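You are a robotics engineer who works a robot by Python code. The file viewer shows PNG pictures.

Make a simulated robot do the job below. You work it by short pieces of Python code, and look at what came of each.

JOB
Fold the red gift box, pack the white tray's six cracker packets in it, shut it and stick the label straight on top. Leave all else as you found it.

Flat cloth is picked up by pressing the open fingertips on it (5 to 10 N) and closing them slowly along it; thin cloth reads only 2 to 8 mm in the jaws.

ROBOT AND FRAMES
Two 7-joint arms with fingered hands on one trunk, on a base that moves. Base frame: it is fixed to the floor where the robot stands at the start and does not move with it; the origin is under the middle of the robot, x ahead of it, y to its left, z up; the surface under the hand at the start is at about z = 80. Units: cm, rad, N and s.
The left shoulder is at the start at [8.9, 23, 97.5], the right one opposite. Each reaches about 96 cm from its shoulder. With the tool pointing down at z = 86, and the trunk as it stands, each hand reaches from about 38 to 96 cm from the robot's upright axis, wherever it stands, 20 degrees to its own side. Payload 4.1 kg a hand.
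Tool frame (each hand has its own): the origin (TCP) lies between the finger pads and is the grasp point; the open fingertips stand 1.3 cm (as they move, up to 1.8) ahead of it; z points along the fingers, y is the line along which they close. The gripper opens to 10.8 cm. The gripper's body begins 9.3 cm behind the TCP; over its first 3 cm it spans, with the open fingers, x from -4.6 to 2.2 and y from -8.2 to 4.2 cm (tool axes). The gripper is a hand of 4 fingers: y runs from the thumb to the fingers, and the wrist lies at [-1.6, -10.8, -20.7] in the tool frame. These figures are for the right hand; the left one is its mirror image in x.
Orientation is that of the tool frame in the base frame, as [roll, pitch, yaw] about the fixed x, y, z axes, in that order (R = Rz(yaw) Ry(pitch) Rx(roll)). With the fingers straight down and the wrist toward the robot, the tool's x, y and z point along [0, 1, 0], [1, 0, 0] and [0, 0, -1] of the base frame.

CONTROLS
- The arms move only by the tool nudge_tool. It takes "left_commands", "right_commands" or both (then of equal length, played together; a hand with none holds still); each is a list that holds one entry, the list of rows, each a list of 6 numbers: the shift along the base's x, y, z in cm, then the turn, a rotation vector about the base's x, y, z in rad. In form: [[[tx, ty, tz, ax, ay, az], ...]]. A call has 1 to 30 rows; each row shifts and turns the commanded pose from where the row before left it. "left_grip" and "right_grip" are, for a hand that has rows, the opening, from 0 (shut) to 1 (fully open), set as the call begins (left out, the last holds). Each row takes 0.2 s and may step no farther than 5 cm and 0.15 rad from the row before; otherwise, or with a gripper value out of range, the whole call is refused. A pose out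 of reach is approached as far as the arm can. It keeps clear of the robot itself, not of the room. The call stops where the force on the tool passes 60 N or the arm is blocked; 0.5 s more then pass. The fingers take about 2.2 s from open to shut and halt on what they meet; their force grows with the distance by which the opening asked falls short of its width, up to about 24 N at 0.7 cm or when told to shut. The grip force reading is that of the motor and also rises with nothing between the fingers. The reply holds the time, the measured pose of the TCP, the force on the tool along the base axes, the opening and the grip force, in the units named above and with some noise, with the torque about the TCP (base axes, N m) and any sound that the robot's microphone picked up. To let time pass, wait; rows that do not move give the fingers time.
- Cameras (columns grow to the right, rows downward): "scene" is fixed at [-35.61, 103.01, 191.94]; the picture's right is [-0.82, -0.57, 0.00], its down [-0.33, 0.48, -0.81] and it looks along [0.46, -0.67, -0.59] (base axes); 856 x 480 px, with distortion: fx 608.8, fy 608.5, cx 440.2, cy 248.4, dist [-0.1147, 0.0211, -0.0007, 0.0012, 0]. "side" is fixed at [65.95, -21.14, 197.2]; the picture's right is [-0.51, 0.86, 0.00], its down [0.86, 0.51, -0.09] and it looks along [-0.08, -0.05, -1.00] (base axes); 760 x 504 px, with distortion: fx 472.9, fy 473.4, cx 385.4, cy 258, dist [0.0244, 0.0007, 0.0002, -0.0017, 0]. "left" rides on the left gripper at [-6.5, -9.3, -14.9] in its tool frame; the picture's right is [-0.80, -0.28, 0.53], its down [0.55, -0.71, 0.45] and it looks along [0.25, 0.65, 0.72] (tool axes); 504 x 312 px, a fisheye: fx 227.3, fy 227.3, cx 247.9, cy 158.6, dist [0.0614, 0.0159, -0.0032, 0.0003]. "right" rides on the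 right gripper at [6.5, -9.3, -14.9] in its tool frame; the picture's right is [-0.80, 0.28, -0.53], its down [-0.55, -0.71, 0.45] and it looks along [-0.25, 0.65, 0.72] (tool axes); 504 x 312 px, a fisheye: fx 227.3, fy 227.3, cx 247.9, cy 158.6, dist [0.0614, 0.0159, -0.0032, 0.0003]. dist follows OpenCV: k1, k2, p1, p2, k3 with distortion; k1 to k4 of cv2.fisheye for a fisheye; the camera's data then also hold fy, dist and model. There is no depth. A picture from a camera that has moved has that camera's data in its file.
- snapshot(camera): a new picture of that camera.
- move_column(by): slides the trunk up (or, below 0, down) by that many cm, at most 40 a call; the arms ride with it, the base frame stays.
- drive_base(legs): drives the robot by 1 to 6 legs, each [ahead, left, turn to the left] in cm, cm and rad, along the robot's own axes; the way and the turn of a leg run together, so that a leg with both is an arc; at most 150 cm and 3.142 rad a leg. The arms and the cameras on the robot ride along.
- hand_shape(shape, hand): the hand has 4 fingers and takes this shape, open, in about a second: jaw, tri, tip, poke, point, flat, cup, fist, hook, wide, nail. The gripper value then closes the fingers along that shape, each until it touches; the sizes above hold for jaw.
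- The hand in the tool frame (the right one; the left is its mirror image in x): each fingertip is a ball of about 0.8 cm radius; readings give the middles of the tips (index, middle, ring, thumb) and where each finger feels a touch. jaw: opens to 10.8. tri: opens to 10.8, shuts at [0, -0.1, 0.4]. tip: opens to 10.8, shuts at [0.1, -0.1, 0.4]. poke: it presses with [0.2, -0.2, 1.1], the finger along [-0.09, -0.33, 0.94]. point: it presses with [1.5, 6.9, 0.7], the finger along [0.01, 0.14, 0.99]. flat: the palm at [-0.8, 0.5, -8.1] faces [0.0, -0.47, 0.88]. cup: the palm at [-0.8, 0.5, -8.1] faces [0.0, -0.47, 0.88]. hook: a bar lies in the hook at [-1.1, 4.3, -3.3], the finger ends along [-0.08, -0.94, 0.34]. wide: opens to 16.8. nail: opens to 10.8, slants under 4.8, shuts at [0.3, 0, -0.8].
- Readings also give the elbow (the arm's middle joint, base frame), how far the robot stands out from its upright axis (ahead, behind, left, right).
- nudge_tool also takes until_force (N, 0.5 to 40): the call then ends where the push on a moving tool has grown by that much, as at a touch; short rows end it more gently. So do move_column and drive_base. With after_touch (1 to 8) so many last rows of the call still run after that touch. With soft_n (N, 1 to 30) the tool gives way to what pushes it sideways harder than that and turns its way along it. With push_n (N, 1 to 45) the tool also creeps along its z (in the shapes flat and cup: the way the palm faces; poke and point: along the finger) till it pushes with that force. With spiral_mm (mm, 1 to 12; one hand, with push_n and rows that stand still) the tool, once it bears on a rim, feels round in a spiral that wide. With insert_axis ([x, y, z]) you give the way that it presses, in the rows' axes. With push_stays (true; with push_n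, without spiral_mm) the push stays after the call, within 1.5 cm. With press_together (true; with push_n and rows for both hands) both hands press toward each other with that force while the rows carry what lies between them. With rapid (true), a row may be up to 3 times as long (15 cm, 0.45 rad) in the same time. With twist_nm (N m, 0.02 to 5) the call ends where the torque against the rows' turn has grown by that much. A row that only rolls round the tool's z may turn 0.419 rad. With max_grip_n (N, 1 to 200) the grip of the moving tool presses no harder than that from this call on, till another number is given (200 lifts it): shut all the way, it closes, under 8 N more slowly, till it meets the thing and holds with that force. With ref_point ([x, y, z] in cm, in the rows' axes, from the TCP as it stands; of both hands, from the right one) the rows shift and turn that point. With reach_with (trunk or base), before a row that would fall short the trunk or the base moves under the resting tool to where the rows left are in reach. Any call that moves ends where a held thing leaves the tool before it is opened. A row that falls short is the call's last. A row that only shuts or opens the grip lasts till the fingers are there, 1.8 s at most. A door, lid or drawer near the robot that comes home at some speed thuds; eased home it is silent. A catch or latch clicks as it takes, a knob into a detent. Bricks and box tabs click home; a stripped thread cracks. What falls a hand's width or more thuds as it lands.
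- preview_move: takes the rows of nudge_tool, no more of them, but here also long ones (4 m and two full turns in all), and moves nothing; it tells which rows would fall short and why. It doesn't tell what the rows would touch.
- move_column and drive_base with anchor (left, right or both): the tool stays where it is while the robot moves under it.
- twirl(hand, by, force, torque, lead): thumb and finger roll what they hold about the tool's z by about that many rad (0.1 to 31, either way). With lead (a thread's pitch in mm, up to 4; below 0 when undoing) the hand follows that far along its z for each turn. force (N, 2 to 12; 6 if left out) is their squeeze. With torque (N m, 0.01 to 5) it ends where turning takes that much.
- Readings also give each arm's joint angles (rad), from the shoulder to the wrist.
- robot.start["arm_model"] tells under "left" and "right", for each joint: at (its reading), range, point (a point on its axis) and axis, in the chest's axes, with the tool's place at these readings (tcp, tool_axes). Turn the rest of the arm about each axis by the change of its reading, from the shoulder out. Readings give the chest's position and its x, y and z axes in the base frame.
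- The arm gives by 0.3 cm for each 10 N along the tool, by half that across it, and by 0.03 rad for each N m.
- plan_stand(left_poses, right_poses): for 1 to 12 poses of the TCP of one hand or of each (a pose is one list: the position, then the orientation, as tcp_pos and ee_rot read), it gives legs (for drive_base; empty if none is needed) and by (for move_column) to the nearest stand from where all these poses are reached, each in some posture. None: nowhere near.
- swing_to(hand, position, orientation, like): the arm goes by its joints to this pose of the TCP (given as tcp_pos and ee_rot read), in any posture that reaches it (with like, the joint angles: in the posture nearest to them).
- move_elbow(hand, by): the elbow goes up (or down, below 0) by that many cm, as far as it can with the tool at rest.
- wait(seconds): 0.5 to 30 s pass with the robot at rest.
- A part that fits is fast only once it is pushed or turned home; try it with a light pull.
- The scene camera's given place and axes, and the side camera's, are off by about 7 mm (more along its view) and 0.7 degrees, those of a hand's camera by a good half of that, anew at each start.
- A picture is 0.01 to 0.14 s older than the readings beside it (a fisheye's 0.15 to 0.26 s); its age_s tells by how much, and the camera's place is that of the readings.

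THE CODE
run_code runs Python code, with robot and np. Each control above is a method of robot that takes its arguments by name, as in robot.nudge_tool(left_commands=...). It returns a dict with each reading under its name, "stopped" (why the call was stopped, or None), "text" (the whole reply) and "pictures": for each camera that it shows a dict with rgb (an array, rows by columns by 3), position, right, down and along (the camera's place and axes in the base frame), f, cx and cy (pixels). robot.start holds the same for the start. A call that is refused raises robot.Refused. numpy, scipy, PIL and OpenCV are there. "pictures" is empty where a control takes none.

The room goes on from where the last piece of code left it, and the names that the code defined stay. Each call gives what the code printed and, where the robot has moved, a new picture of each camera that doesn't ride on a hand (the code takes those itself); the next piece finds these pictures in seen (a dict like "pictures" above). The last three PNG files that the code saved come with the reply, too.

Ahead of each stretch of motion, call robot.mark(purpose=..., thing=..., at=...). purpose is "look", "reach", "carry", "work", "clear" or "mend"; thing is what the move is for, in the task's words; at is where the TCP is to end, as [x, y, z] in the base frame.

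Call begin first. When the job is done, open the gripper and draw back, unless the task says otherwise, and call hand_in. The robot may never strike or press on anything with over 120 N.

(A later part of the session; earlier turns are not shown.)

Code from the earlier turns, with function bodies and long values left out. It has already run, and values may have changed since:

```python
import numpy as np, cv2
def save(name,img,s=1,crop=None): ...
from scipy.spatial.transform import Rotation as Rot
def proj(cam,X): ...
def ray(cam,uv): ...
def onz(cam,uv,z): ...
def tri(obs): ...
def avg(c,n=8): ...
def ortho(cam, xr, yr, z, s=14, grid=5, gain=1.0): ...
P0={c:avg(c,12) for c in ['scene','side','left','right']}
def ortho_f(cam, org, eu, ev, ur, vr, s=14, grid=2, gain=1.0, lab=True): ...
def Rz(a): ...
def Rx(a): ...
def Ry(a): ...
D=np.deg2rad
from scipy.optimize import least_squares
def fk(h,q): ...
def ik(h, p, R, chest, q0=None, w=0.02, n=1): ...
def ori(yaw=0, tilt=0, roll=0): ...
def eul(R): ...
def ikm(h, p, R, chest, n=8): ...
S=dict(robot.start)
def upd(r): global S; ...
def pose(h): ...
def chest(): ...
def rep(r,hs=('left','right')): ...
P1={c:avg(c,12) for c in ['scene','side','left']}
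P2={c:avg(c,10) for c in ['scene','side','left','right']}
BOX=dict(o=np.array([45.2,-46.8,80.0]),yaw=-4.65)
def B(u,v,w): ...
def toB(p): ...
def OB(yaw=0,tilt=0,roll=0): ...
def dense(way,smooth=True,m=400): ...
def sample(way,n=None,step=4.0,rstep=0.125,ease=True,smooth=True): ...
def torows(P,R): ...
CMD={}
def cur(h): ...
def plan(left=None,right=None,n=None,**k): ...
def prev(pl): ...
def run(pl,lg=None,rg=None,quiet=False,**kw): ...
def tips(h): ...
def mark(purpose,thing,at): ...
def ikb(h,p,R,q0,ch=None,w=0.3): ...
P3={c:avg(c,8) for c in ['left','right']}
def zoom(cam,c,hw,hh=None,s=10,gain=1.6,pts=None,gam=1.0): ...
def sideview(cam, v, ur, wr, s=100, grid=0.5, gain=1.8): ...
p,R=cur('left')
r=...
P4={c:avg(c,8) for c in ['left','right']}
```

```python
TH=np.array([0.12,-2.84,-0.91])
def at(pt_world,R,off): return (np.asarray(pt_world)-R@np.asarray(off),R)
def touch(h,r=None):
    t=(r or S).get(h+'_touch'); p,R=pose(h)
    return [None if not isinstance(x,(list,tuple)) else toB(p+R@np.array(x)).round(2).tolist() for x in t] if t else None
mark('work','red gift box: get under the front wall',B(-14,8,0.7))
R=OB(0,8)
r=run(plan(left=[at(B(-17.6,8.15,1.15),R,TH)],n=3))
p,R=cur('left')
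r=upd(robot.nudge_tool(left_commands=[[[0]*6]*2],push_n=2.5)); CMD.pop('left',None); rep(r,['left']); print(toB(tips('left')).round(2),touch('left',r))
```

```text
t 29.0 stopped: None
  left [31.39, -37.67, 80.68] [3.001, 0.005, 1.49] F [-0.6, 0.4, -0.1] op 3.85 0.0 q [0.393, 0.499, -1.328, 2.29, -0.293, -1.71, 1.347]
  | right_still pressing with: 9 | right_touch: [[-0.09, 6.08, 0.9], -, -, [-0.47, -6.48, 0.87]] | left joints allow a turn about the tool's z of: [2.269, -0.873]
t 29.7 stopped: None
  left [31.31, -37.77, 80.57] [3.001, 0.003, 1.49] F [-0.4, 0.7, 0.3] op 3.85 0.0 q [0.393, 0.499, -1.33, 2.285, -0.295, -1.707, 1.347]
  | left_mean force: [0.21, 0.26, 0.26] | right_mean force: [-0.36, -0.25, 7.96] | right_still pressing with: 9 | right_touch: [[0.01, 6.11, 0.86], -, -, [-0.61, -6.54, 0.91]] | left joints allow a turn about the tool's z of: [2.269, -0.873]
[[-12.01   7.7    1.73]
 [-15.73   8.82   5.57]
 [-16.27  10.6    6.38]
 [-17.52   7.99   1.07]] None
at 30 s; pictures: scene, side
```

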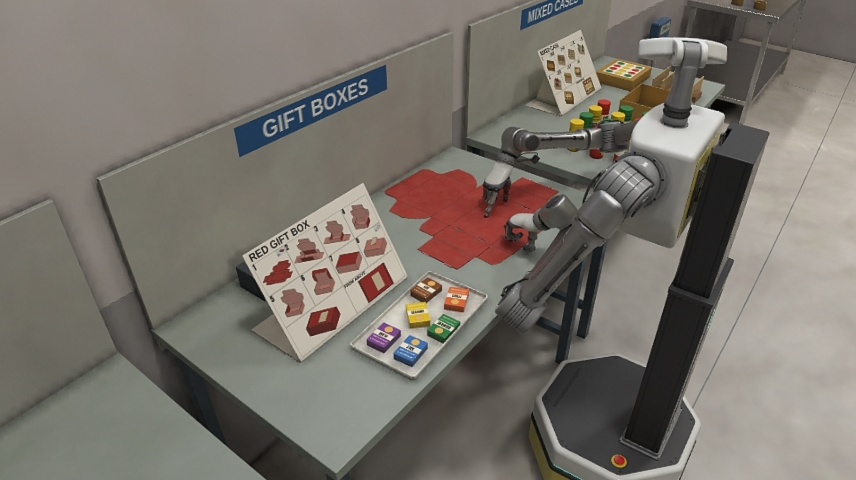

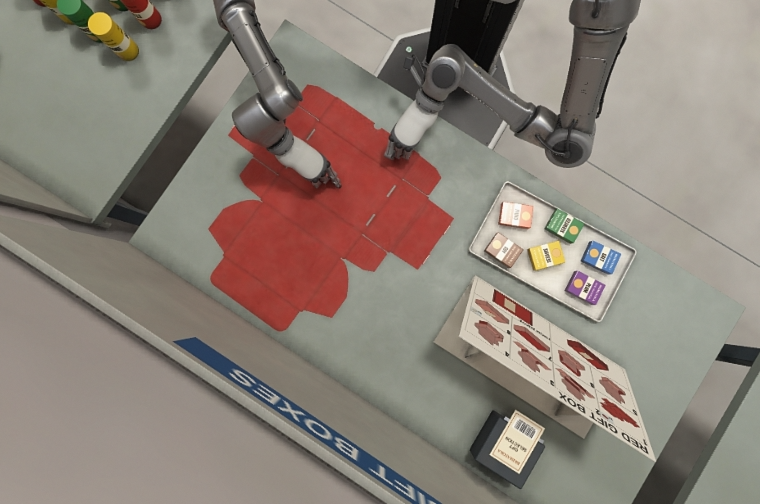

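```python
def dB(u,v,w): return Rz(D(BOX['yaw']))@np.array([u,v,w],float)
r=upd(robot.nudge_tool(left_commands=[[[0]*6]*4+[[*dB(0.12,0,0),0,0,0]]*4],push_n=3)); CMD.pop('left',None); rep(r,['left']); print(toB(tips('left')).round(2),touch('left',r))
P4={c:avg(c,8) for c in ['right']}
save('a.png',zoom(P4['right'],proj(P4['right'],tips('left')[3]),45,30,14,1.8,tips('left')))
```

```text
t 31.6 stopped: None
  left [31.8, -37.66, 80.44] [3.003, 0.005, 1.49] F [-0.4, -0.4, 2.9] op 3.84 0.0 q [0.394, 0.499, -1.319, 2.276, -0.284, -1.696, 1.346]
  | left_touch: [-, -, -, [-0.37, -2.36, 0.14]] | right_still pressing with: 9 | right_touch: [[-0.03, 6.03, 0.92], -, -, [-0.48, -6.43, 0.84]] | left joints allow a turn about the tool's z of: [2.269, -0.873]
[[-11.53   7.85   1.6 ]
 [-15.24   8.98   5.44]
 [-15.78  10.76   6.25]
 [-17.04   8.15   0.95]] [None, None, None, [-16.41, 7.65, -0.02]]
at 32 s; pictures: scene, side, a.png
```

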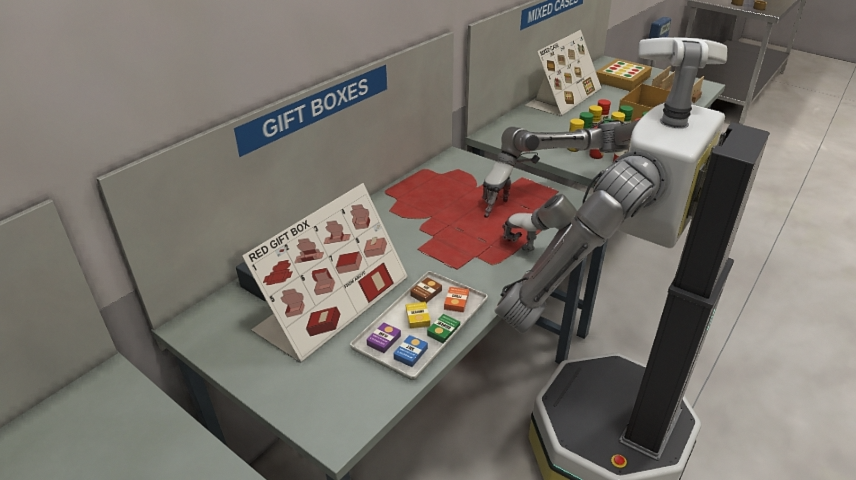

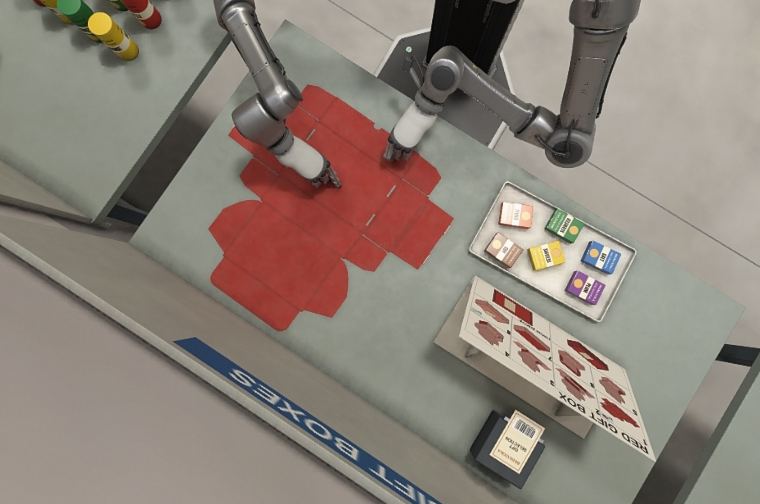

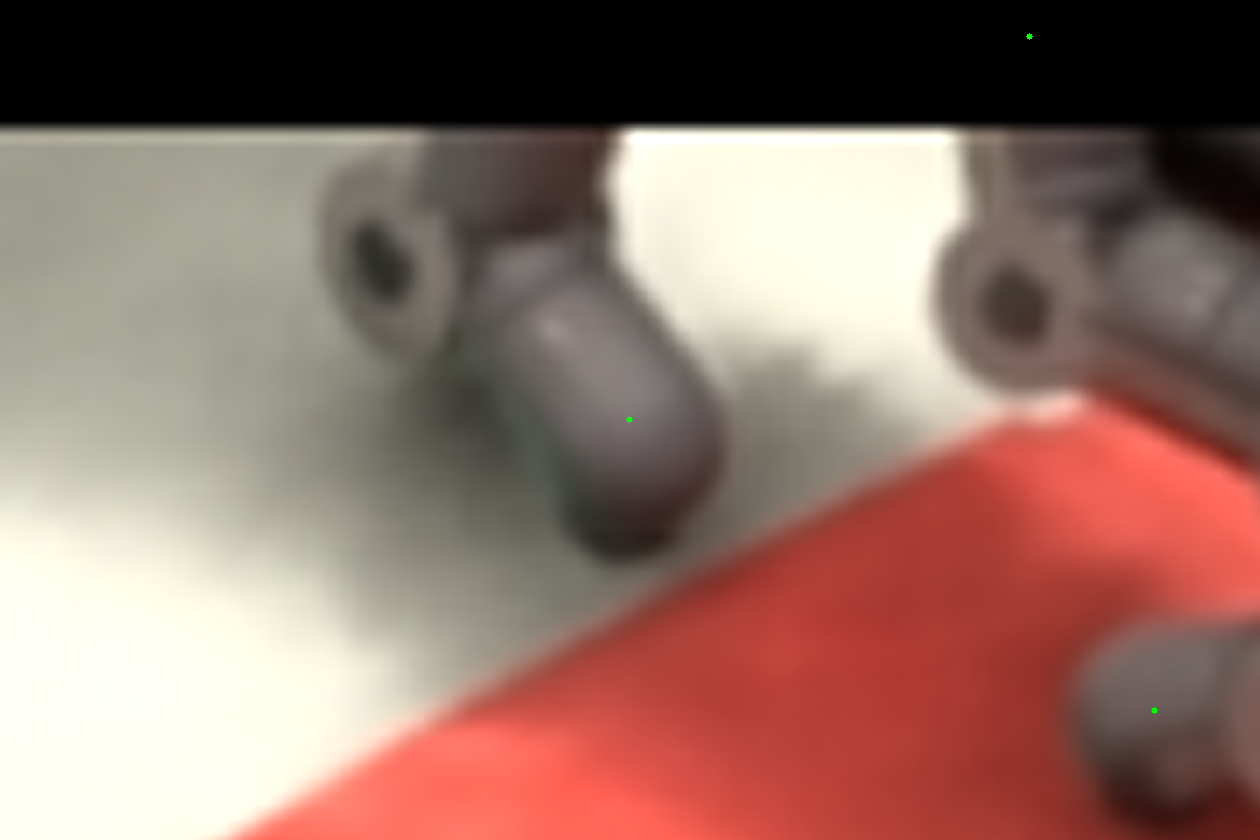

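```python
r=upd(robot.nudge_tool(left_commands=[[[*dB(0.12,0,0),0,0,0]]*9],until_force=4)); CMD.pop('left',None); rep(r,['left']); print(toB(tips('left')).round(2),touch('left',r))
P4={c:avg(c,8) for c in ['right','left']}
save('a.png',zoom(P4['right'],proj(P4['right'],tips('left')[3]),45,30,14,1.8,tips('left')))
save('b.png',zoom(P4['left'],(280,215),70,55,8,1.8,tips('left')))
```

```text
t 36.0 stopped: stopped in row 9 (left hand): the force on the tool changed by as much as was asked; the commanded pose now lies on the row's line, as far along as the tool got
  left [32.31, -37.79, 80.43] [3.003, 0.005, 1.49] F [-3.1, 0.1, 1.8] op 3.9 0.0 q [0.403, 0.496, -1.306, 2.264, -0.271, -1.689, 1.339]
  | left_touch: [-, -, -, [0.18, -2.4, 0.02]] | right_still pressing with: 9 | right_touch: [[0.31, 6.1, 1.07], -, -, [-0.45, -6.35, 0.83]] | left joints allow a turn about the tool's z of: [2.094, -0.873] | stopped in row 9 (left hand): the force on the tool changed by as much as was asked; the commanded pose now lies on the row's line, as far along as the tool got
[[-11.01   7.76   1.59]
 [-14.72   8.89   5.43]
 [-15.26  10.67   6.24]
 [-16.61   8.07   0.83]] [None, None, None, [-15.95, 8.11, 0.08]]
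at 37 s; pictures: scene, side, a.png, b.png
```

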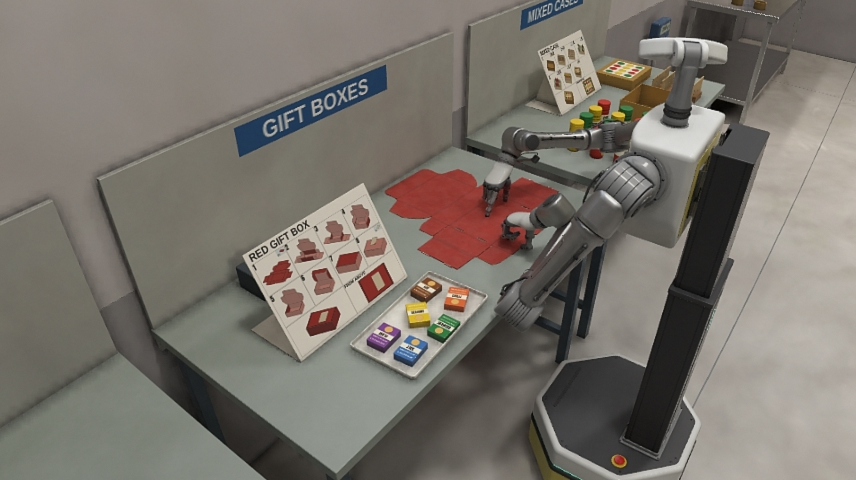

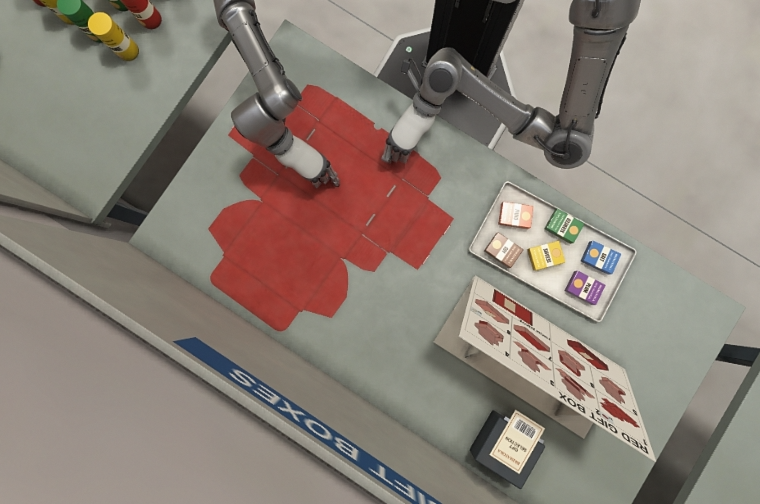

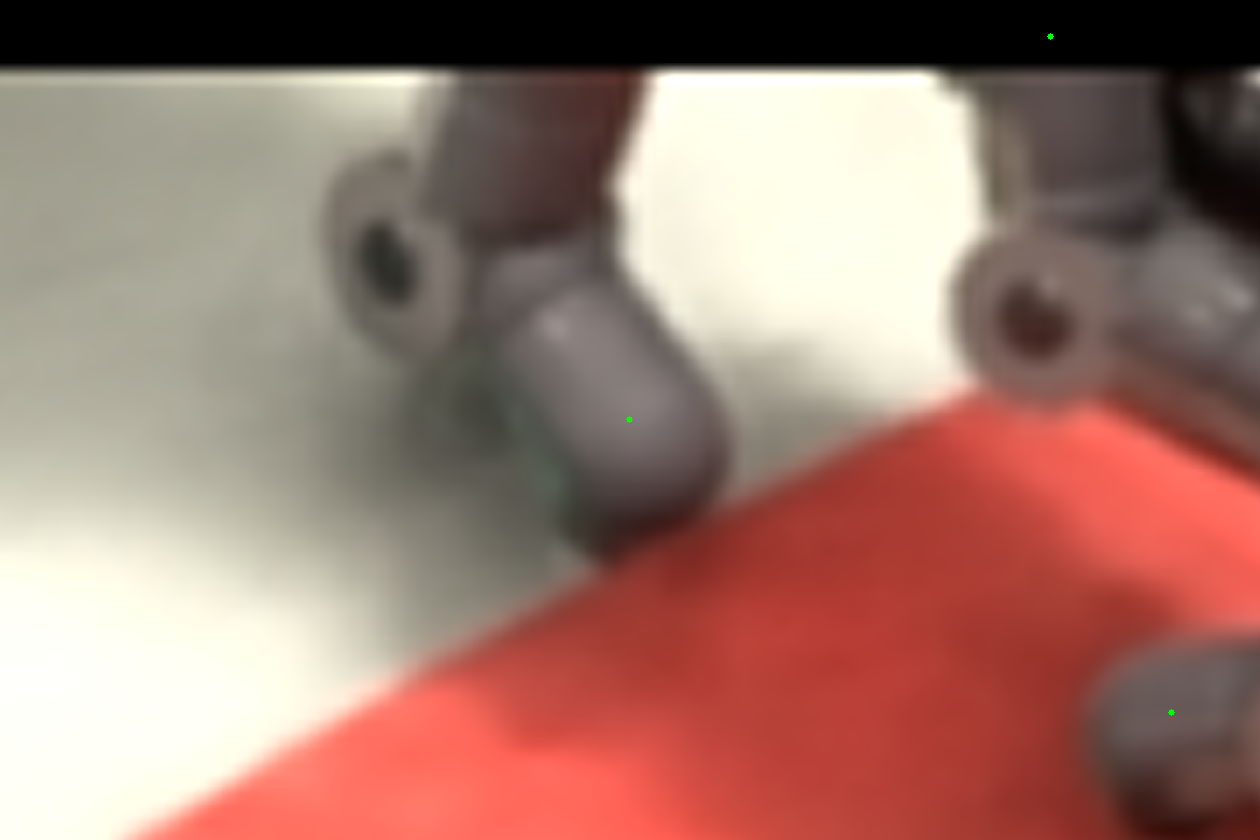

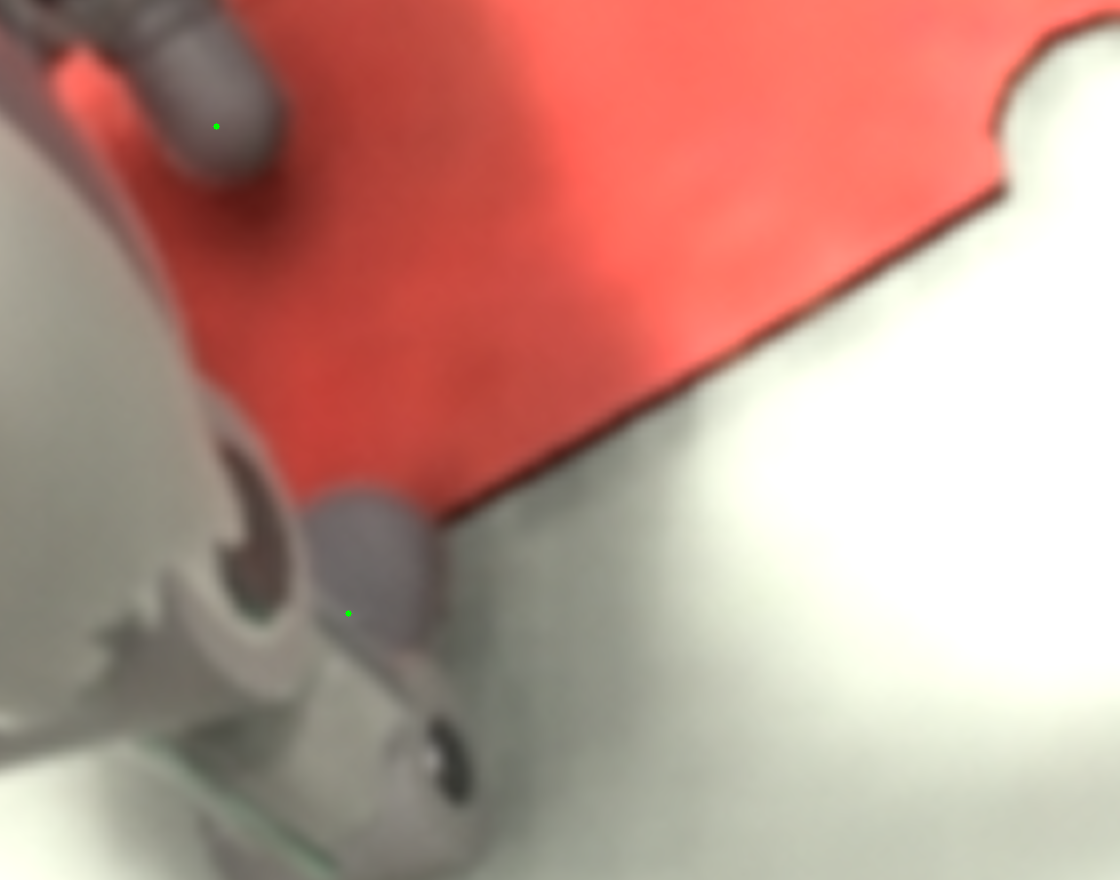

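```python
NL=np.array([-0.1,-2.38,0.08])   # nail edge, left tool frame, opening 3.85
def front_pt(th,r,off=0.08,v=7.9,H=(-8.15,0.1)):
    t=D(th); return B(H[0]-r*np.cos(t)-off*np.sin(t),v,H[1]+r*np.sin(t)-off*np.cos(t))
R=OB(0,8)
print(toB(pose('left')[0]+pose('left')[1]@NL))
way=[at(front_pt(th,7.72-0.1*th/35),R,NL) for th in range(5,36,5)]
mark('work','red gift box: raise the front wall',way[-1][0])
r=run(plan(left=way,n=9)); print(toB(tips('left')).round(2),touch('left',r))
P4={c:avg(c,4) for c in ['right','left']}
save('a.png',P4['right'],2.5); save('b.png',P4['left'],2.5)
```

```text
[-15.92409228   7.83248058   0.02247661]
t 38.8 stopped: None
  left [33.96, -37.71, 84.75] [3.001, 0.003, 1.49] F [-0.4, -1.0, -0.8] op 3.85 0.1 q [0.466, 0.475, -1.239, 2.334, -0.19, -1.789, 1.292]
  | right_still pressing with: 9 | right_touch: [[0.18, 5.89, 1.04], -, -, [-0.51, -6.35, 0.96]] | left joints allow a turn about the tool's z of: [5.934, -0.698]
[[ -9.38   7.97   5.91]
 [-13.09   9.09   9.75]
 [-13.63  10.88  10.56]
 [-14.82   8.31   5.32]] None
at 39 s; pictures: scene, side, a.png, b.png
```

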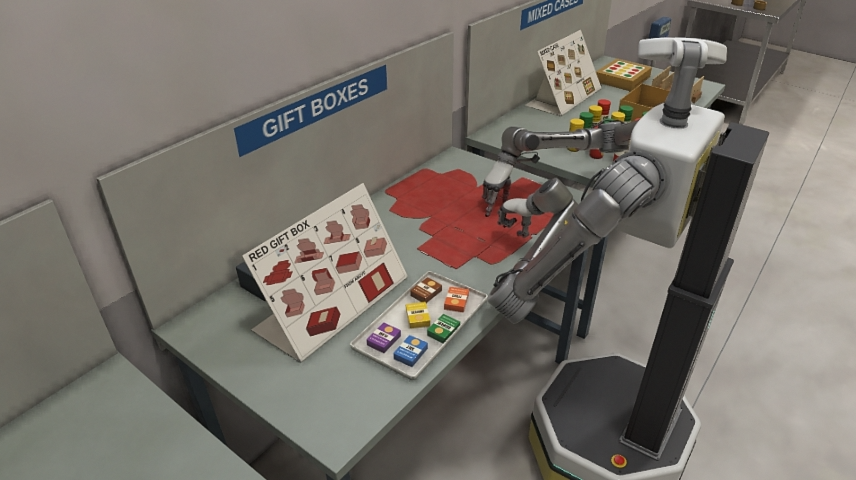

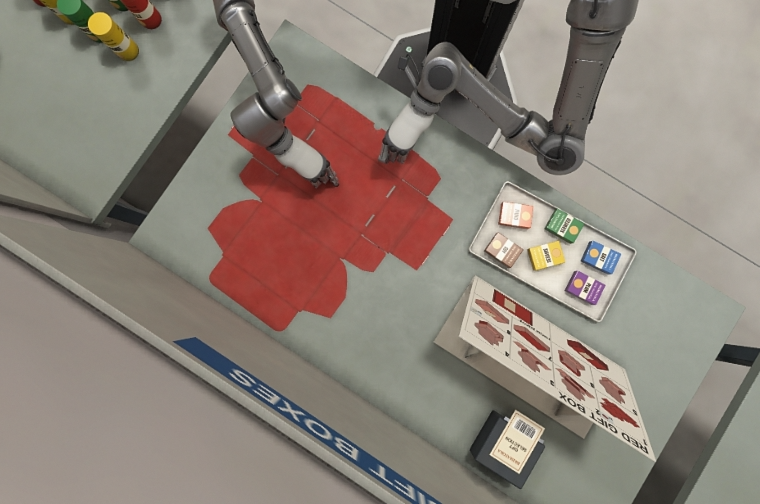

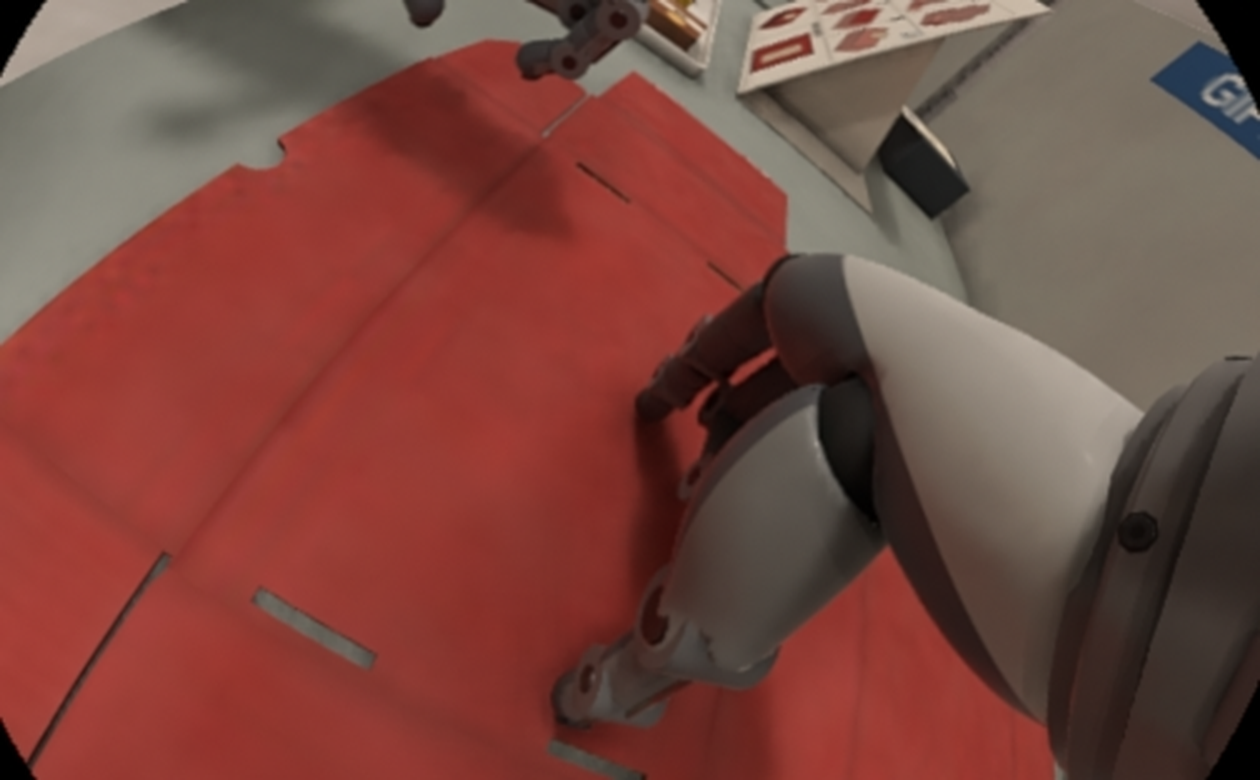

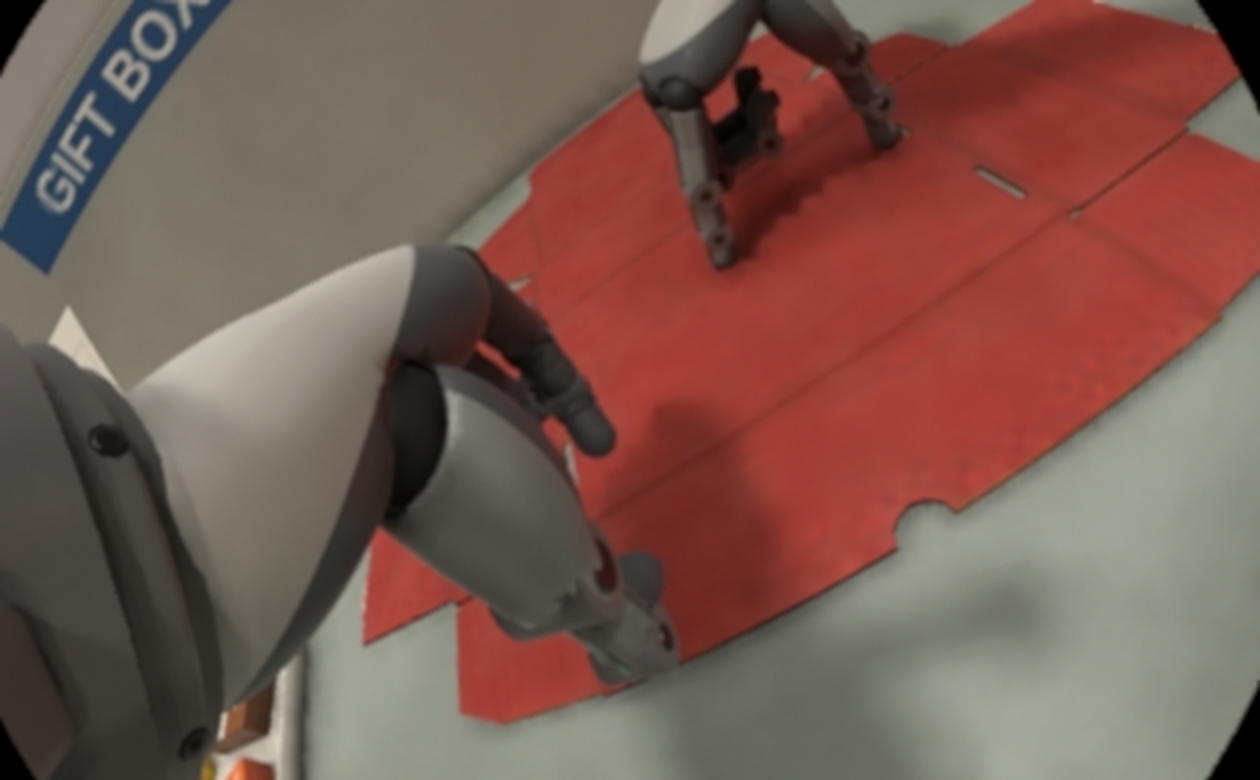

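```python
from scipy.ndimage import map_coordinates, gaussian_filter
def shot(cs=('scene','side','left','right'),n=6):
    out={}
    for c in cs:
        p=avg(c,n); p['name']=c; out[c]=p
    return out
for Pk in (P0,P1,P2,P3):
    for c,p in Pk.items(): p['name']=c
P5=shot(n=8)
CAL={c:np.zeros(6) for c in ('scene','side','left','right')}
def cal(p,x=None):
    x=CAL[p['name']] if x is None else x
    M=np.array([p['right'],p['down'],p['along']],float).T
    U,_,Vt=np.linalg.svd(M); M=U@Vt
    q=dict(p); q['position']=np.array(p['position'])+M@x[:3]; M2=M@Rot.from_rotvec(x[3:]).as_matrix()
    q['right'],q['down'],q['along']=M2.T; return q
# blank model: flat (u,v) polygons
A=8.37; Bv=13.25
def mir(L): return [(u,-v) for u,v in L]
def miru(L): return [(-u,v) for u,v in L]
earB=[(8.85,12.9),(8.85,20.6),(9.2,21.0),(14.5,21.0),(15.65,18.4),(16.05,12.9)]
dust=[(16.7,12.1),(16.85,13.2),(17.7,14.9),(19.2,16.3),(21.3,17.7),(23.7,19.0),(29.7,19.0),(32.05,12.1)]
outer=[(-A,Bv),(-A-0.05,21.1),(A+0.05,21.1),(A,Bv)]
strip=[(-8.15,21.1),(-8.15,21.85),(8.15,21.85),(8.15,21.1)]
inner=[(-8.15,21.85),(-7.85,29.4),(7.85,29.4),(8.15,21.85)]
PAN={ # name: parent, hinge point, hinge axis (positive folds up/in), polygon
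 'floor':(None,None,None,[(-A,-Bv),(-A,Bv),(A,Bv),(A,-Bv)]),
 'front':('floor',(-A,0),(0,1),[(-A,-12.9),(-16.35,-12.9),(-16.35,-1.05),(-15.6,-0.75),(-15.3,0),(-15.6,0.75),(-16.35,1.05),(-16.35,12.9),(-A,12.9)]),
 'back':('floor',(A,0),(0,-1),[(A,-12.9),(16.2,-12.9),(16.2,12.9),(A,12.9)]),
 'lid':('back',(16.2,0),(0,-1),[(16.2,-12.1),(32.75,-12.1),(32.75,12.1),(16.2,12.1)]),
 'tuck':('lid',(32.75,0),(0,-1),[(32.75,-11.6),(38.0,-11.6),(39.5,-11.0),(40.1,-9.5),(40.1,9.5),(39.5,11.0),(38.0,11.6),(32.75,11.6)]),
}
for s,f,sg in (('L',lambda L:L,1),('R',mir,-1)):
    PAN['eB'+s]=('back',(0,12.9*sg),(sg,0),f(earB)); PAN['eF'+s]=('front',(0,12.9*sg),(sg,0),f(miru(earB)))
    PAN['d'+s]=('lid',(0,12.1*sg),(sg,0),f(dust))
    PAN['o'+s]=('floor',(0,Bv*sg),(sg,0),f(outer)); PAN['s'+s]=('o'+s,(0,21.1*sg),(sg,0),f(strip)); PAN['i'+s]=('s'+s,(0,21.85*sg),(sg,0),f(inner))
ST=dict(x=45.2,y=-46.8,z=80.09,yaw=-4.65,rx=0,ry=0,**{k:0.0 for k in PAN if k!='floor'})
def frames(st):
    F={'floor':(Rz(D(st['yaw']))@Rx(D(st['rx']))@Ry(D(st['ry'])),np.array([st['x'],st['y'],st['z']]))}
    for k,(par,hp,ax,_) in PAN.items():
        if par is None: continue
        Rp,tp=F[par]; Rl=Rot.from_rotvec(np.array([*ax,0.])*D(st[k])).as_matrix(); h=np.array([*hp,0.])
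        F[k]=(Rp@Rl,tp+Rp@(h-Rl@h))
    return F
def PP(k,u,v,w=0,st=None):
    R,t=frames(st or ST)[k]; return R@np.array([u,v,w],float)+t
def overlay(p,st=None,s=2.5,crop=None,gain=1.3,pts=None,lines=True):
    st=st or ST; c=cal(p); F=frames(st); a=np.clip(np.asarray(p['rgb'],np.float32)*gain,0,255)
    x0,y0,x1,y1=crop or (0,0,a.shape[1],a.shape[0])
    U,V=np.meshgrid(np.arange(x0,x1,1/s,dtype=np.float32),np.arange(y0,y1,1/s,dtype=np.float32))
    im=np.ascontiguousarray(np.clip(cv2.remap(a,U,V,cv2.INTER_CUBIC),0,255).astype(np.uint8))
    if lines:
      for k,(_,_,_,poly) in PAN.items():
        R,t=F[k]; Q=np.array(poly+[poly[0]],float); Q=np.concatenate([np.linspace(Q[i],Q[i+1],12) for i in range(len(Q)-1)])
        uv=(proj(c,np.c_[Q,np.zeros(len(Q))]@R.T+t)-[x0,y0])*s
        cv2.polylines(im,[np.round(np.clip(uv,-3000,5000)*8).astype(np.int32)],False,(0,255,255),1,cv2.LINE_AA,3)
    if pts is not None:
        for q in (proj(c,np.array(pts).reshape(-1,3))-[x0,y0])*s: cv2.circle(im,(int(q[0]),int(q[1])),3,(0,255,0),-1)
    return im
def redmap(p):
    if 'red' not in p:
        a=np.asarray(p['rgb'],np.float32); p['red']=(a[...,0]-a[...,1])/(a[...,0]+a[...,1]+10); p['lum']=a[...,1]
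    return p['red']
def edge_samples(panels=None,ds=0.8):
    out=[]
    for k,(par,hp,ax,poly) in PAN.items():
        if panels and k not in panels: continue
        Q=np.array(poly+[poly[0]],float); cen=np.mean(poly,0)
        for a,b in zip(Q[:-1],Q[1:]):
            L=np.linalg.norm(b-a)
            if L<2.0: continue
            for t in np.arange(0.5,L-0.4,ds): out.append((k,a+(b-a)*t/L,(b-a)/L))
    return out
def find_edges(p,st,ES,rng=5,thr=0.22):
    c=cal(p); F=frames(st); red=redmap(p); H,W=red.shape; obs=[]
    ts=np.arange(-rng-2.5,rng+2.51,0.25)
    for k,q,d in ES:
        R,t=F[k]; X=R@np.array([*q,0])+t; uv=proj(c,np.array([X,X+0.2*R@np.array([*d,0])]))
        if (X-c['position'])@c['along']<2 or not(8<uv[0,0]<W-8 and 8<uv[0,1]<H-8): continue
        e=uv[1]-uv[0]; n=np.array([-e[1],e[0]])/(np.linalg.norm(e)+1e-9)
        P_=uv[0]+ts[:,None]*n; rv=map_coordinates(red,[P_[:,1],P_[:,0]],order=1); lv=map_coordinates(p['lum'],[P_[:,1],P_[:,0]],order=1)
        b=rv>thr; idx=np.nonzero(b[1:]!=b[:-1])[0]; idx=[i for i in idx if 10<=i<len(ts)-11]
        if len(idx)!=1: continue
        i=idx[0]; ra,rb=rv[i-10],rv[i+11]
        if max(ra,rb)<0.33 or min(ra,rb)>0.04: continue
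        la,lb=lv[i-10],lv[i+11]
        if (la if ra<rb else lb)<85: continue
        mid=(la+lb)/2; seg=lv[i-10:i+12]-mid; j=np.nonzero(seg[1:]*seg[:-1]<0)[0]
        if len(j)!=1: continue
        j=j[0]; tt=ts[i-10+j]+0.25*seg[j]/(seg[j]-seg[j+1]); obs.append((k,q,uv[0]+tt*n,n))
    return obs
def pack(obs): return ([o[0] for o in obs],np.array([[*o[1],0] for o in obs]).reshape(-1,3),np.array([o[2] for o in obs]).reshape(-1,2),np.array([o[3] for o in obs]).reshape(-1,2))
def resid(c,F,ob):
    ks,Q,uv,n=ob
    if not len(ks): return np.zeros(0)
    Rs=np.array([F[k][0] for k in ks]); ts=np.array([F[k][1] for k in ks])
    return ((proj(c,np.einsum('nij,nj->ni',Rs,Q)+ts)-uv)*n).sum(1)
ES=edge_samples()
pics=[P0['side'],P2['side'],P0['scene'],P2['scene'],P0['left'],P1['left'],P2['left'],P3['left'],P0['right'],P2['right'],P3['right']]
names=list(CAL)
st=dict(ST); CAL['scene'][3:]=0
for it,rng in enumerate((9,6,3,2)):
    OBS=[pack(find_edges(p,st,ES,rng)) for p in pics]
    def f(x):
        s=dict(st,x=x[0],y=x[1],yaw=x[2]); F=frames(s); r=[]
        for p,ob in zip(pics,OBS):
            i=names.index(p['name']); r.append(resid(cal(p,x[3+6*i:9+6*i]),F,ob))
        for i,nm in enumerate(names):
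            k=1 if nm in('scene','side') else 0.6
            r.append(3*x[3+6*i:6+6*i]/(0.6*k)); r.append(3*x[6+6*i:9+6*i]/(0.01*k))
        return np.concatenate(r)
    s=least_squares(f,np.r_[st['x'],st['y'],st['yaw'],np.concatenate([CAL[n] for n in names])],loss='soft_l1',f_scale=0.7)
    st.update(x=s.x[0],y=s.x[1],yaw=s.x[2])
    for i,nm in enumerate(names): CAL[nm]=s.x[3+6*i:9+6*i]
    print([len(o[0]) for o in OBS],np.round(s.x[:3],2),np.median(np.abs(s.fun)))
print({k:v.round(4) for k,v in CAL.items()}); ST0=dict(st); ST=dict(st)
save('a.png',overlay(P5['right'])); save('b.png',overlay(P5['left'])); save('c.png',overlay(P5['side'],s=4.5,crop=(195,75,465,345)))
```

```text
[238, 231, 334, 267, 115, 159, 168, 138, 132, 77, 84] [ 45.42 -46.43  -4.97] 0.30250142180097633
[229, 229, 295, 265, 117, 162, 175, 134, 133, 83, 85] [ 45.44 -46.44  -5.  ] 0.2337113865945669
[230, 229, 253, 250, 119, 162, 175, 126, 135, 84, 85] [ 45.44 -46.44  -5.  ] 0.21565113771183914
[230, 229, 236, 243, 120, 161, 166, 121, 134, 82, 85] [ 45.44 -46.44  -5.  ] 0.21075752802089978
{'scene': array([ 0.0233, -0.1149,  0.5497, -0.0078,  0.0018, -0.0039]), 'side': array([ 0.1196,  0.2426,  0.0819, -0.0029, -0.0006,  0.0032]), 'left': array([-0.7816,  0.4607,  0.1579,  0.0029,  0.008 , -0.002 ]), 'right': array([-0.2509,  0.0855, -0.0474,  0.0053, -0.0003,  0.0059])}
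at 45 s; pictures: a.png, b.png, c.png
```

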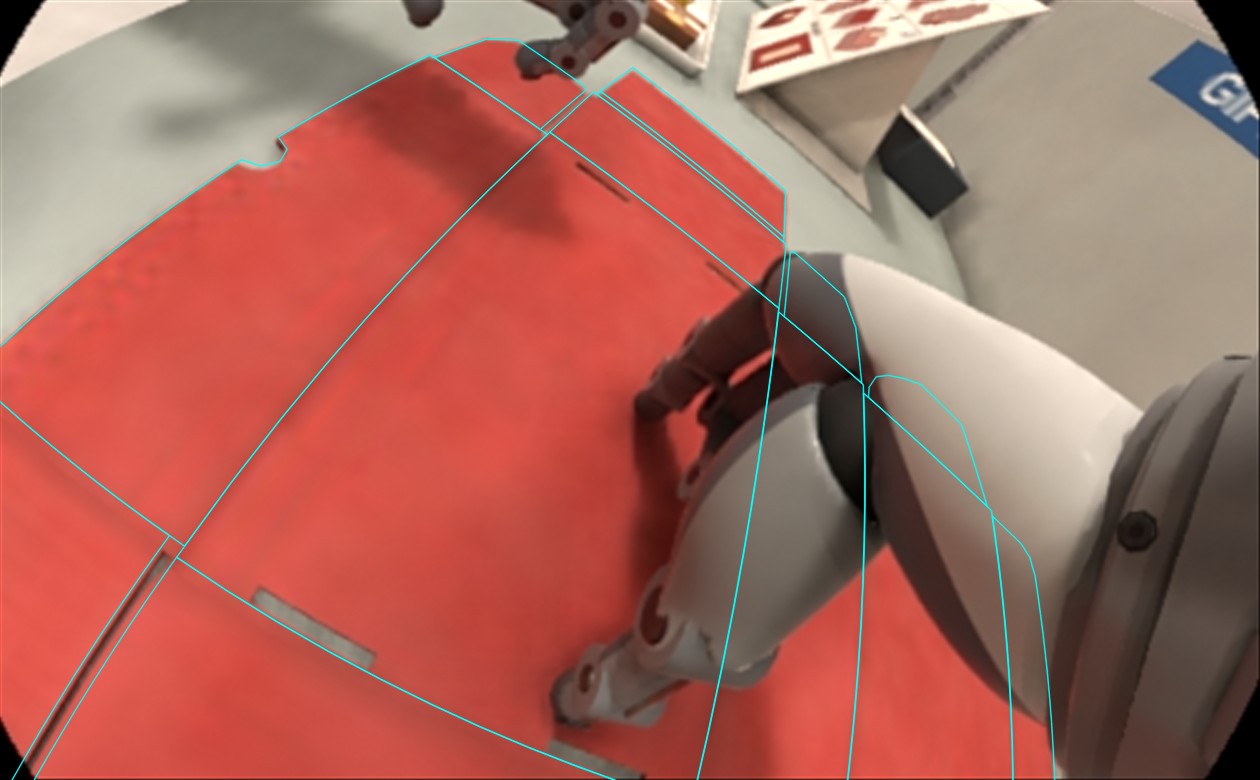

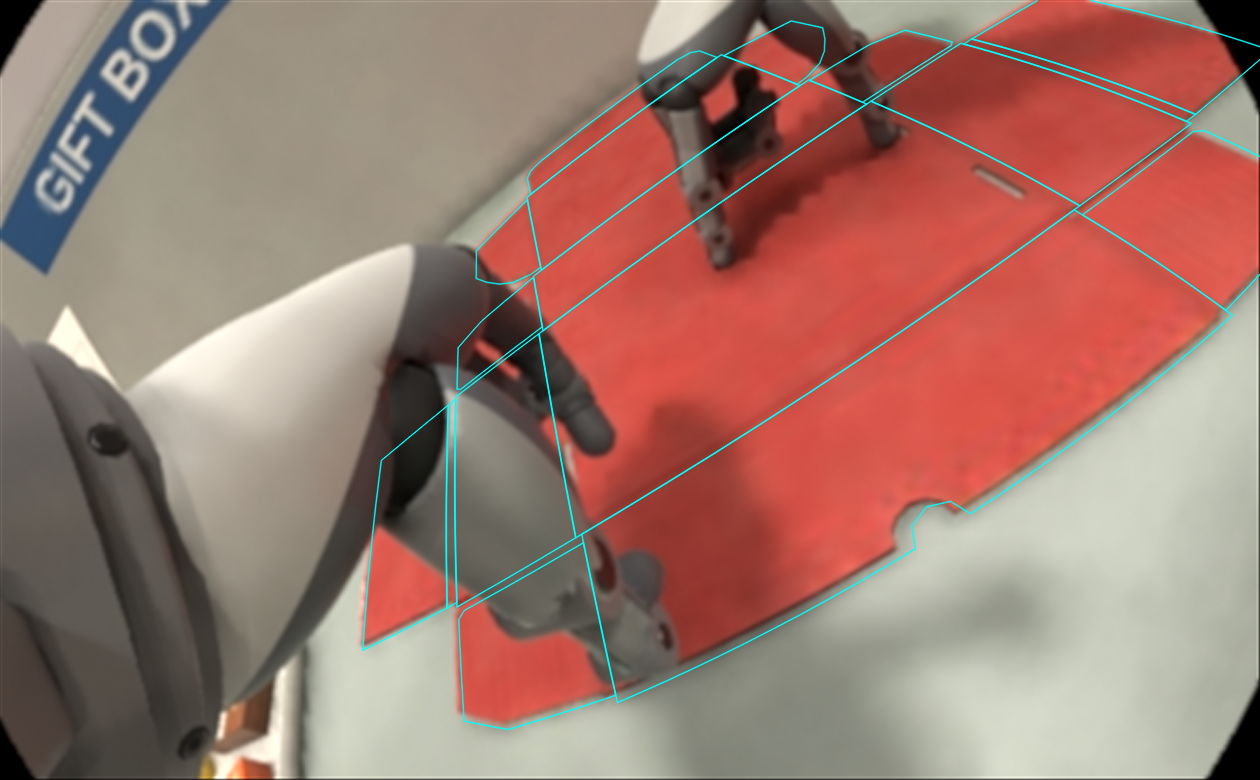

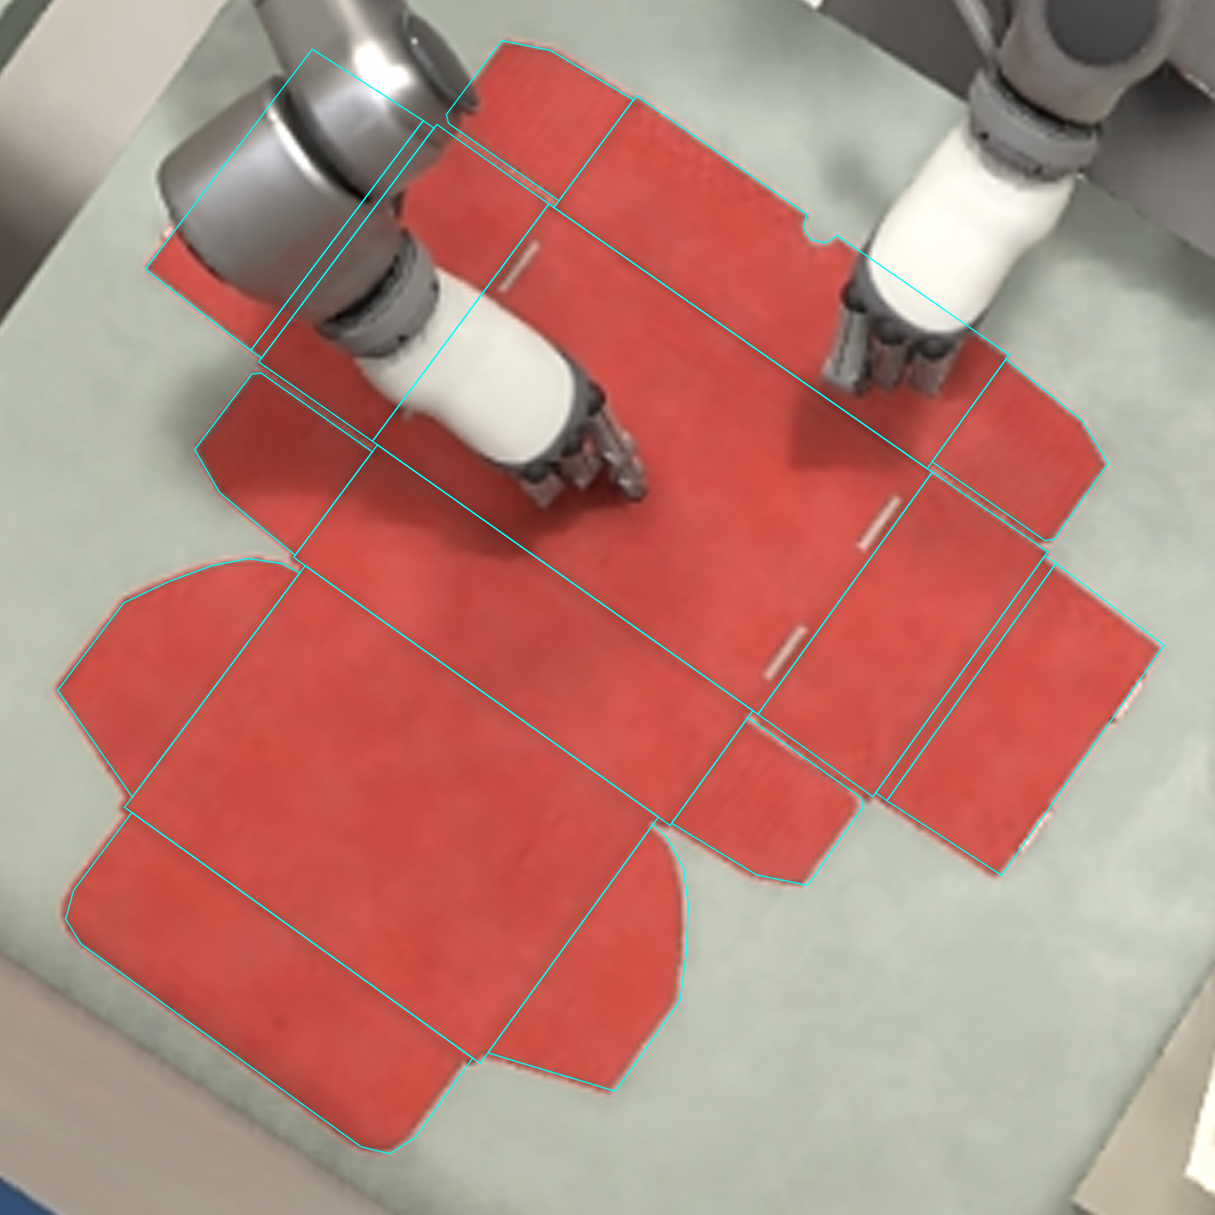

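```python
def fit(pics,keys,st=None,rngs=(8,5,3,2),panels=None,prior=None,verbose=True):
    st=dict(st or ST); ES_=edge_samples(panels); x0=np.array([st[k] for k in keys],float)
    for rng in rngs:
        OBS=[pack(find_edges(p,st,ES_,rng)) for p in pics]; cs=[cal(p) for p in pics]
        def f(x):
            F=frames(dict(st,**dict(zip(keys,x))))
            return np.concatenate([resid(c,F,ob) for c,ob in zip(cs,OBS)]+[(x-x0)*np.array([0.3 if k in 'xyz' else 0.03 for k in keys])])
        s=least_squares(f,[st[k] for k in keys],loss='soft_l1',f_scale=0.5); st.update(zip(keys,s.x))
    if verbose: print([len(o[0]) for o in OBS],{k:round(st[k],2) for k in keys},'res',round(np.median(np.abs(s.fun)),2))
    return st
def setbox(st):
    global ST
    ST=dict(st); BOX['o']=np.array([st['x'],st['y'],80.0]); BOX['yaw']=st['yaw']
st=fit(list(P5.values()),['x','y','yaw','front']); setbox(dict(st,front=0))
print(toB(np.array([31.8,-37.66,80.44])))
NC=np.array([-0.37,-2.36,0.14])  # low corner of the left thumbnail
R=OB(13,7)
way=[at(B(-17.3,5,2.0),OB(8,7),NC),at(B(-17.0,3,0.15),R,NC)]
pl=plan(left=way,step=2.5); prev(pl)
prev(plan(left=way+[at(front_pt(th,7.9,v=3,H=(-A,.1)),R,NC) for th in range(10,80,10)]));
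```

```text
[178, 204, 85, 80] {'x': np.float64(45.57), 'y': np.float64(-46.46), 'yaw': np.float64(-5.28), 'front': np.float64(1.34)} res 0.22
[-14.52546412   7.49584224   0.44      ]
5 rows: every row is in reach
left fingertips at the last pose, as now bent (base frame): [[34.0, -41.0, 81.5], [30.2, -40.4, 85.4], [29.5, -38.8, 86.3], [28.5, -41.5, 81.0]]
7 rows: every row is in reach
left fingertips at the last pose, as now bent (base frame): [[39.8, -41.5, 88.9], [36.0, -40.9, 92.8], [35.3, -39.3, 93.6], [34.3, -42.0, 88.3]]
at 47 s; pictures: scene, side
```

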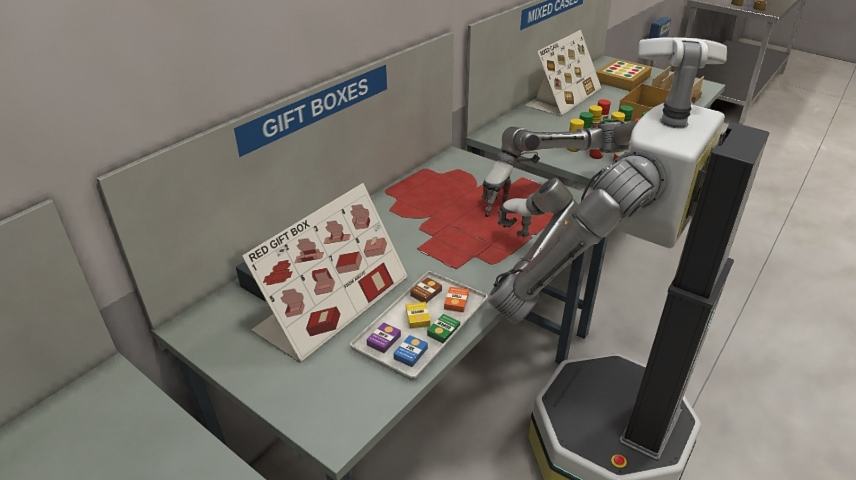

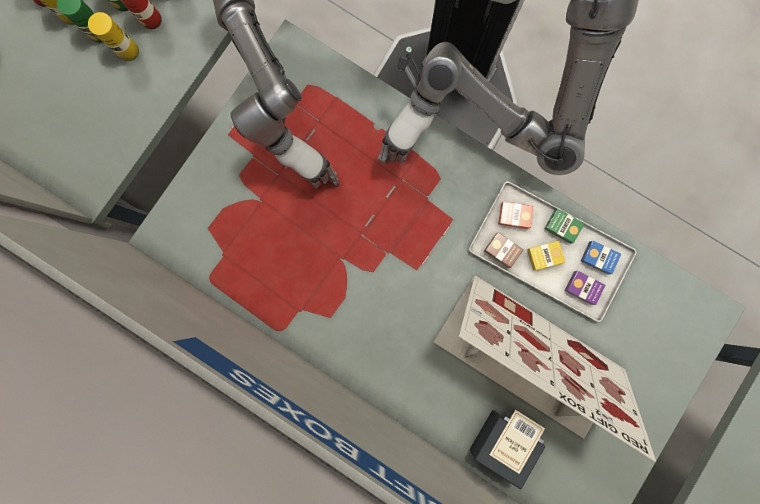

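```python
mark('mend','red gift box: get under the front wall',way[-1][0])
r=run(pl)
r=upd(robot.nudge_tool(right_commands=[[[0]*6]*3],push_n=16,push_stays=True)); CMD.pop('right',None); rep(r,['right'])
r=upd(robot.nudge_tool(left_commands=[[[0]*6]*3+[[*dB(0.1,0,0),0,0,0]]*3],push_n=4)); CMD.pop('left',None); rep(r,['left']); print(toB(tips('left')).round(2),touch('left',r))
r=upd(robot.nudge_tool(left_commands=[[[*dB(0.12,0,0),0,0,0]]*10],until_force=5)); rep(r,['left']); print(toB(tips('left')).round(2),touch('left',r))
P4=shot(['right','left'])
save('a.png',zoom(cal(P4['right']),proj(cal(P4['right']),tips('left')[3]),45,30,14,1.8,tips('left')))
save('b.png',zoom(cal(P4['left']),(280,215),70,55,8,1.8,tips('left')))
```

```text
t 48.9 stopped: None
  left [31.56, -41.15, 80.49] [3.018, -0.004, 1.702] F [-0.3, -0.5, -0.4] op 3.85 0.2 q [0.403, 0.298, -1.323, 2.155, -0.342, -1.918, 1.443]
  | right_still pressing with: 9 | right_touch: [[0.32, 5.8, 1.11], -, -, [-0.45, -6.33, 0.96]] | left joints allow a turn about the tool's z of: [6.283, -0.524]
t 49.9 stopped: None
  right [47.21, -51.89, 81.36] [3.127, 0.002, 3.055] F [0.6, 1.0, 17.4] op 9.54 0.0 q [0.693, 0.717, -0.813, 1.84, 1.319, -1.141, -0.534]
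  | left_mean force: [-0.14, 0.35, 0.35] | right_mean force: [0.11, -0.08, 14.7] | right_still pressing with: 16 | right_touch: [[0.25, 5.97, 1.05], -, -, [-0.45, -6.47, 0.87]] | right joints allow a turn about the tool's z of: [2.269, -2.967]
t 51.6 stopped: None
  left [31.74, -41.26, 80.31] [3.02, -0.002, 1.7] F [-0.8, -1.0, 3.9] op 3.9 0.1 q [0.405, 0.3, -1.312, 2.147, -0.333, -1.902, 1.442]
  | left_touch: [-, -, -, [-0.39, -2.4, 0.02]] | right_still pressing with: 16 | right_touch: [[0.26, 5.78, 1.11], -, -, [-0.33, -6.6, 0.86]] | left joints allow a turn about the tool's z of: [2.269, -0.524]
[[-11.69   4.3    1.42]
 [-15.49   4.57   5.33]
 [-16.39   6.19   6.17]
 [-17.09   3.43   0.94]] [None, None, None, [-16.49, 3.0, -0.0]]
t 53.8 stopped: stopped in row 8 (left hand): the force on the tool changed by as much as was asked; the commanded pose now lies on the row's line, as far along as the tool got
  left [32.2, -41.3, 80.41] [3.023, -0.001, 1.695] F [-4.2, 1.1, 5.3] op 3.9 0.0 q [0.412, 0.298, -1.299, 2.14, -0.318, -1.895, 1.433]
  | left_touch: [-, -, -, [-0.08, -2.53, -0.13]] | right_still pressing with: 16 | right_touch: [[0.33, 5.87, 1.06], -, -, [-0.39, -6.52, 0.91]] | left joints allow a turn about the tool's z of: [2.269, -0.524] | stopped in row 8 (left hand): the force on the tool changed by as much as was asked; the commanded pose now lies on the row's line, as far along as the tool got
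[[-11.23   4.29   1.51]
 [-15.01   4.59   5.43]
 [-15.9    6.21   6.27]
 [-16.65   3.34   0.86]] [None, None, None, [-16.24, 3.29, 0.24]]
at 54 s; pictures: scene, side, a.png, b.png
```

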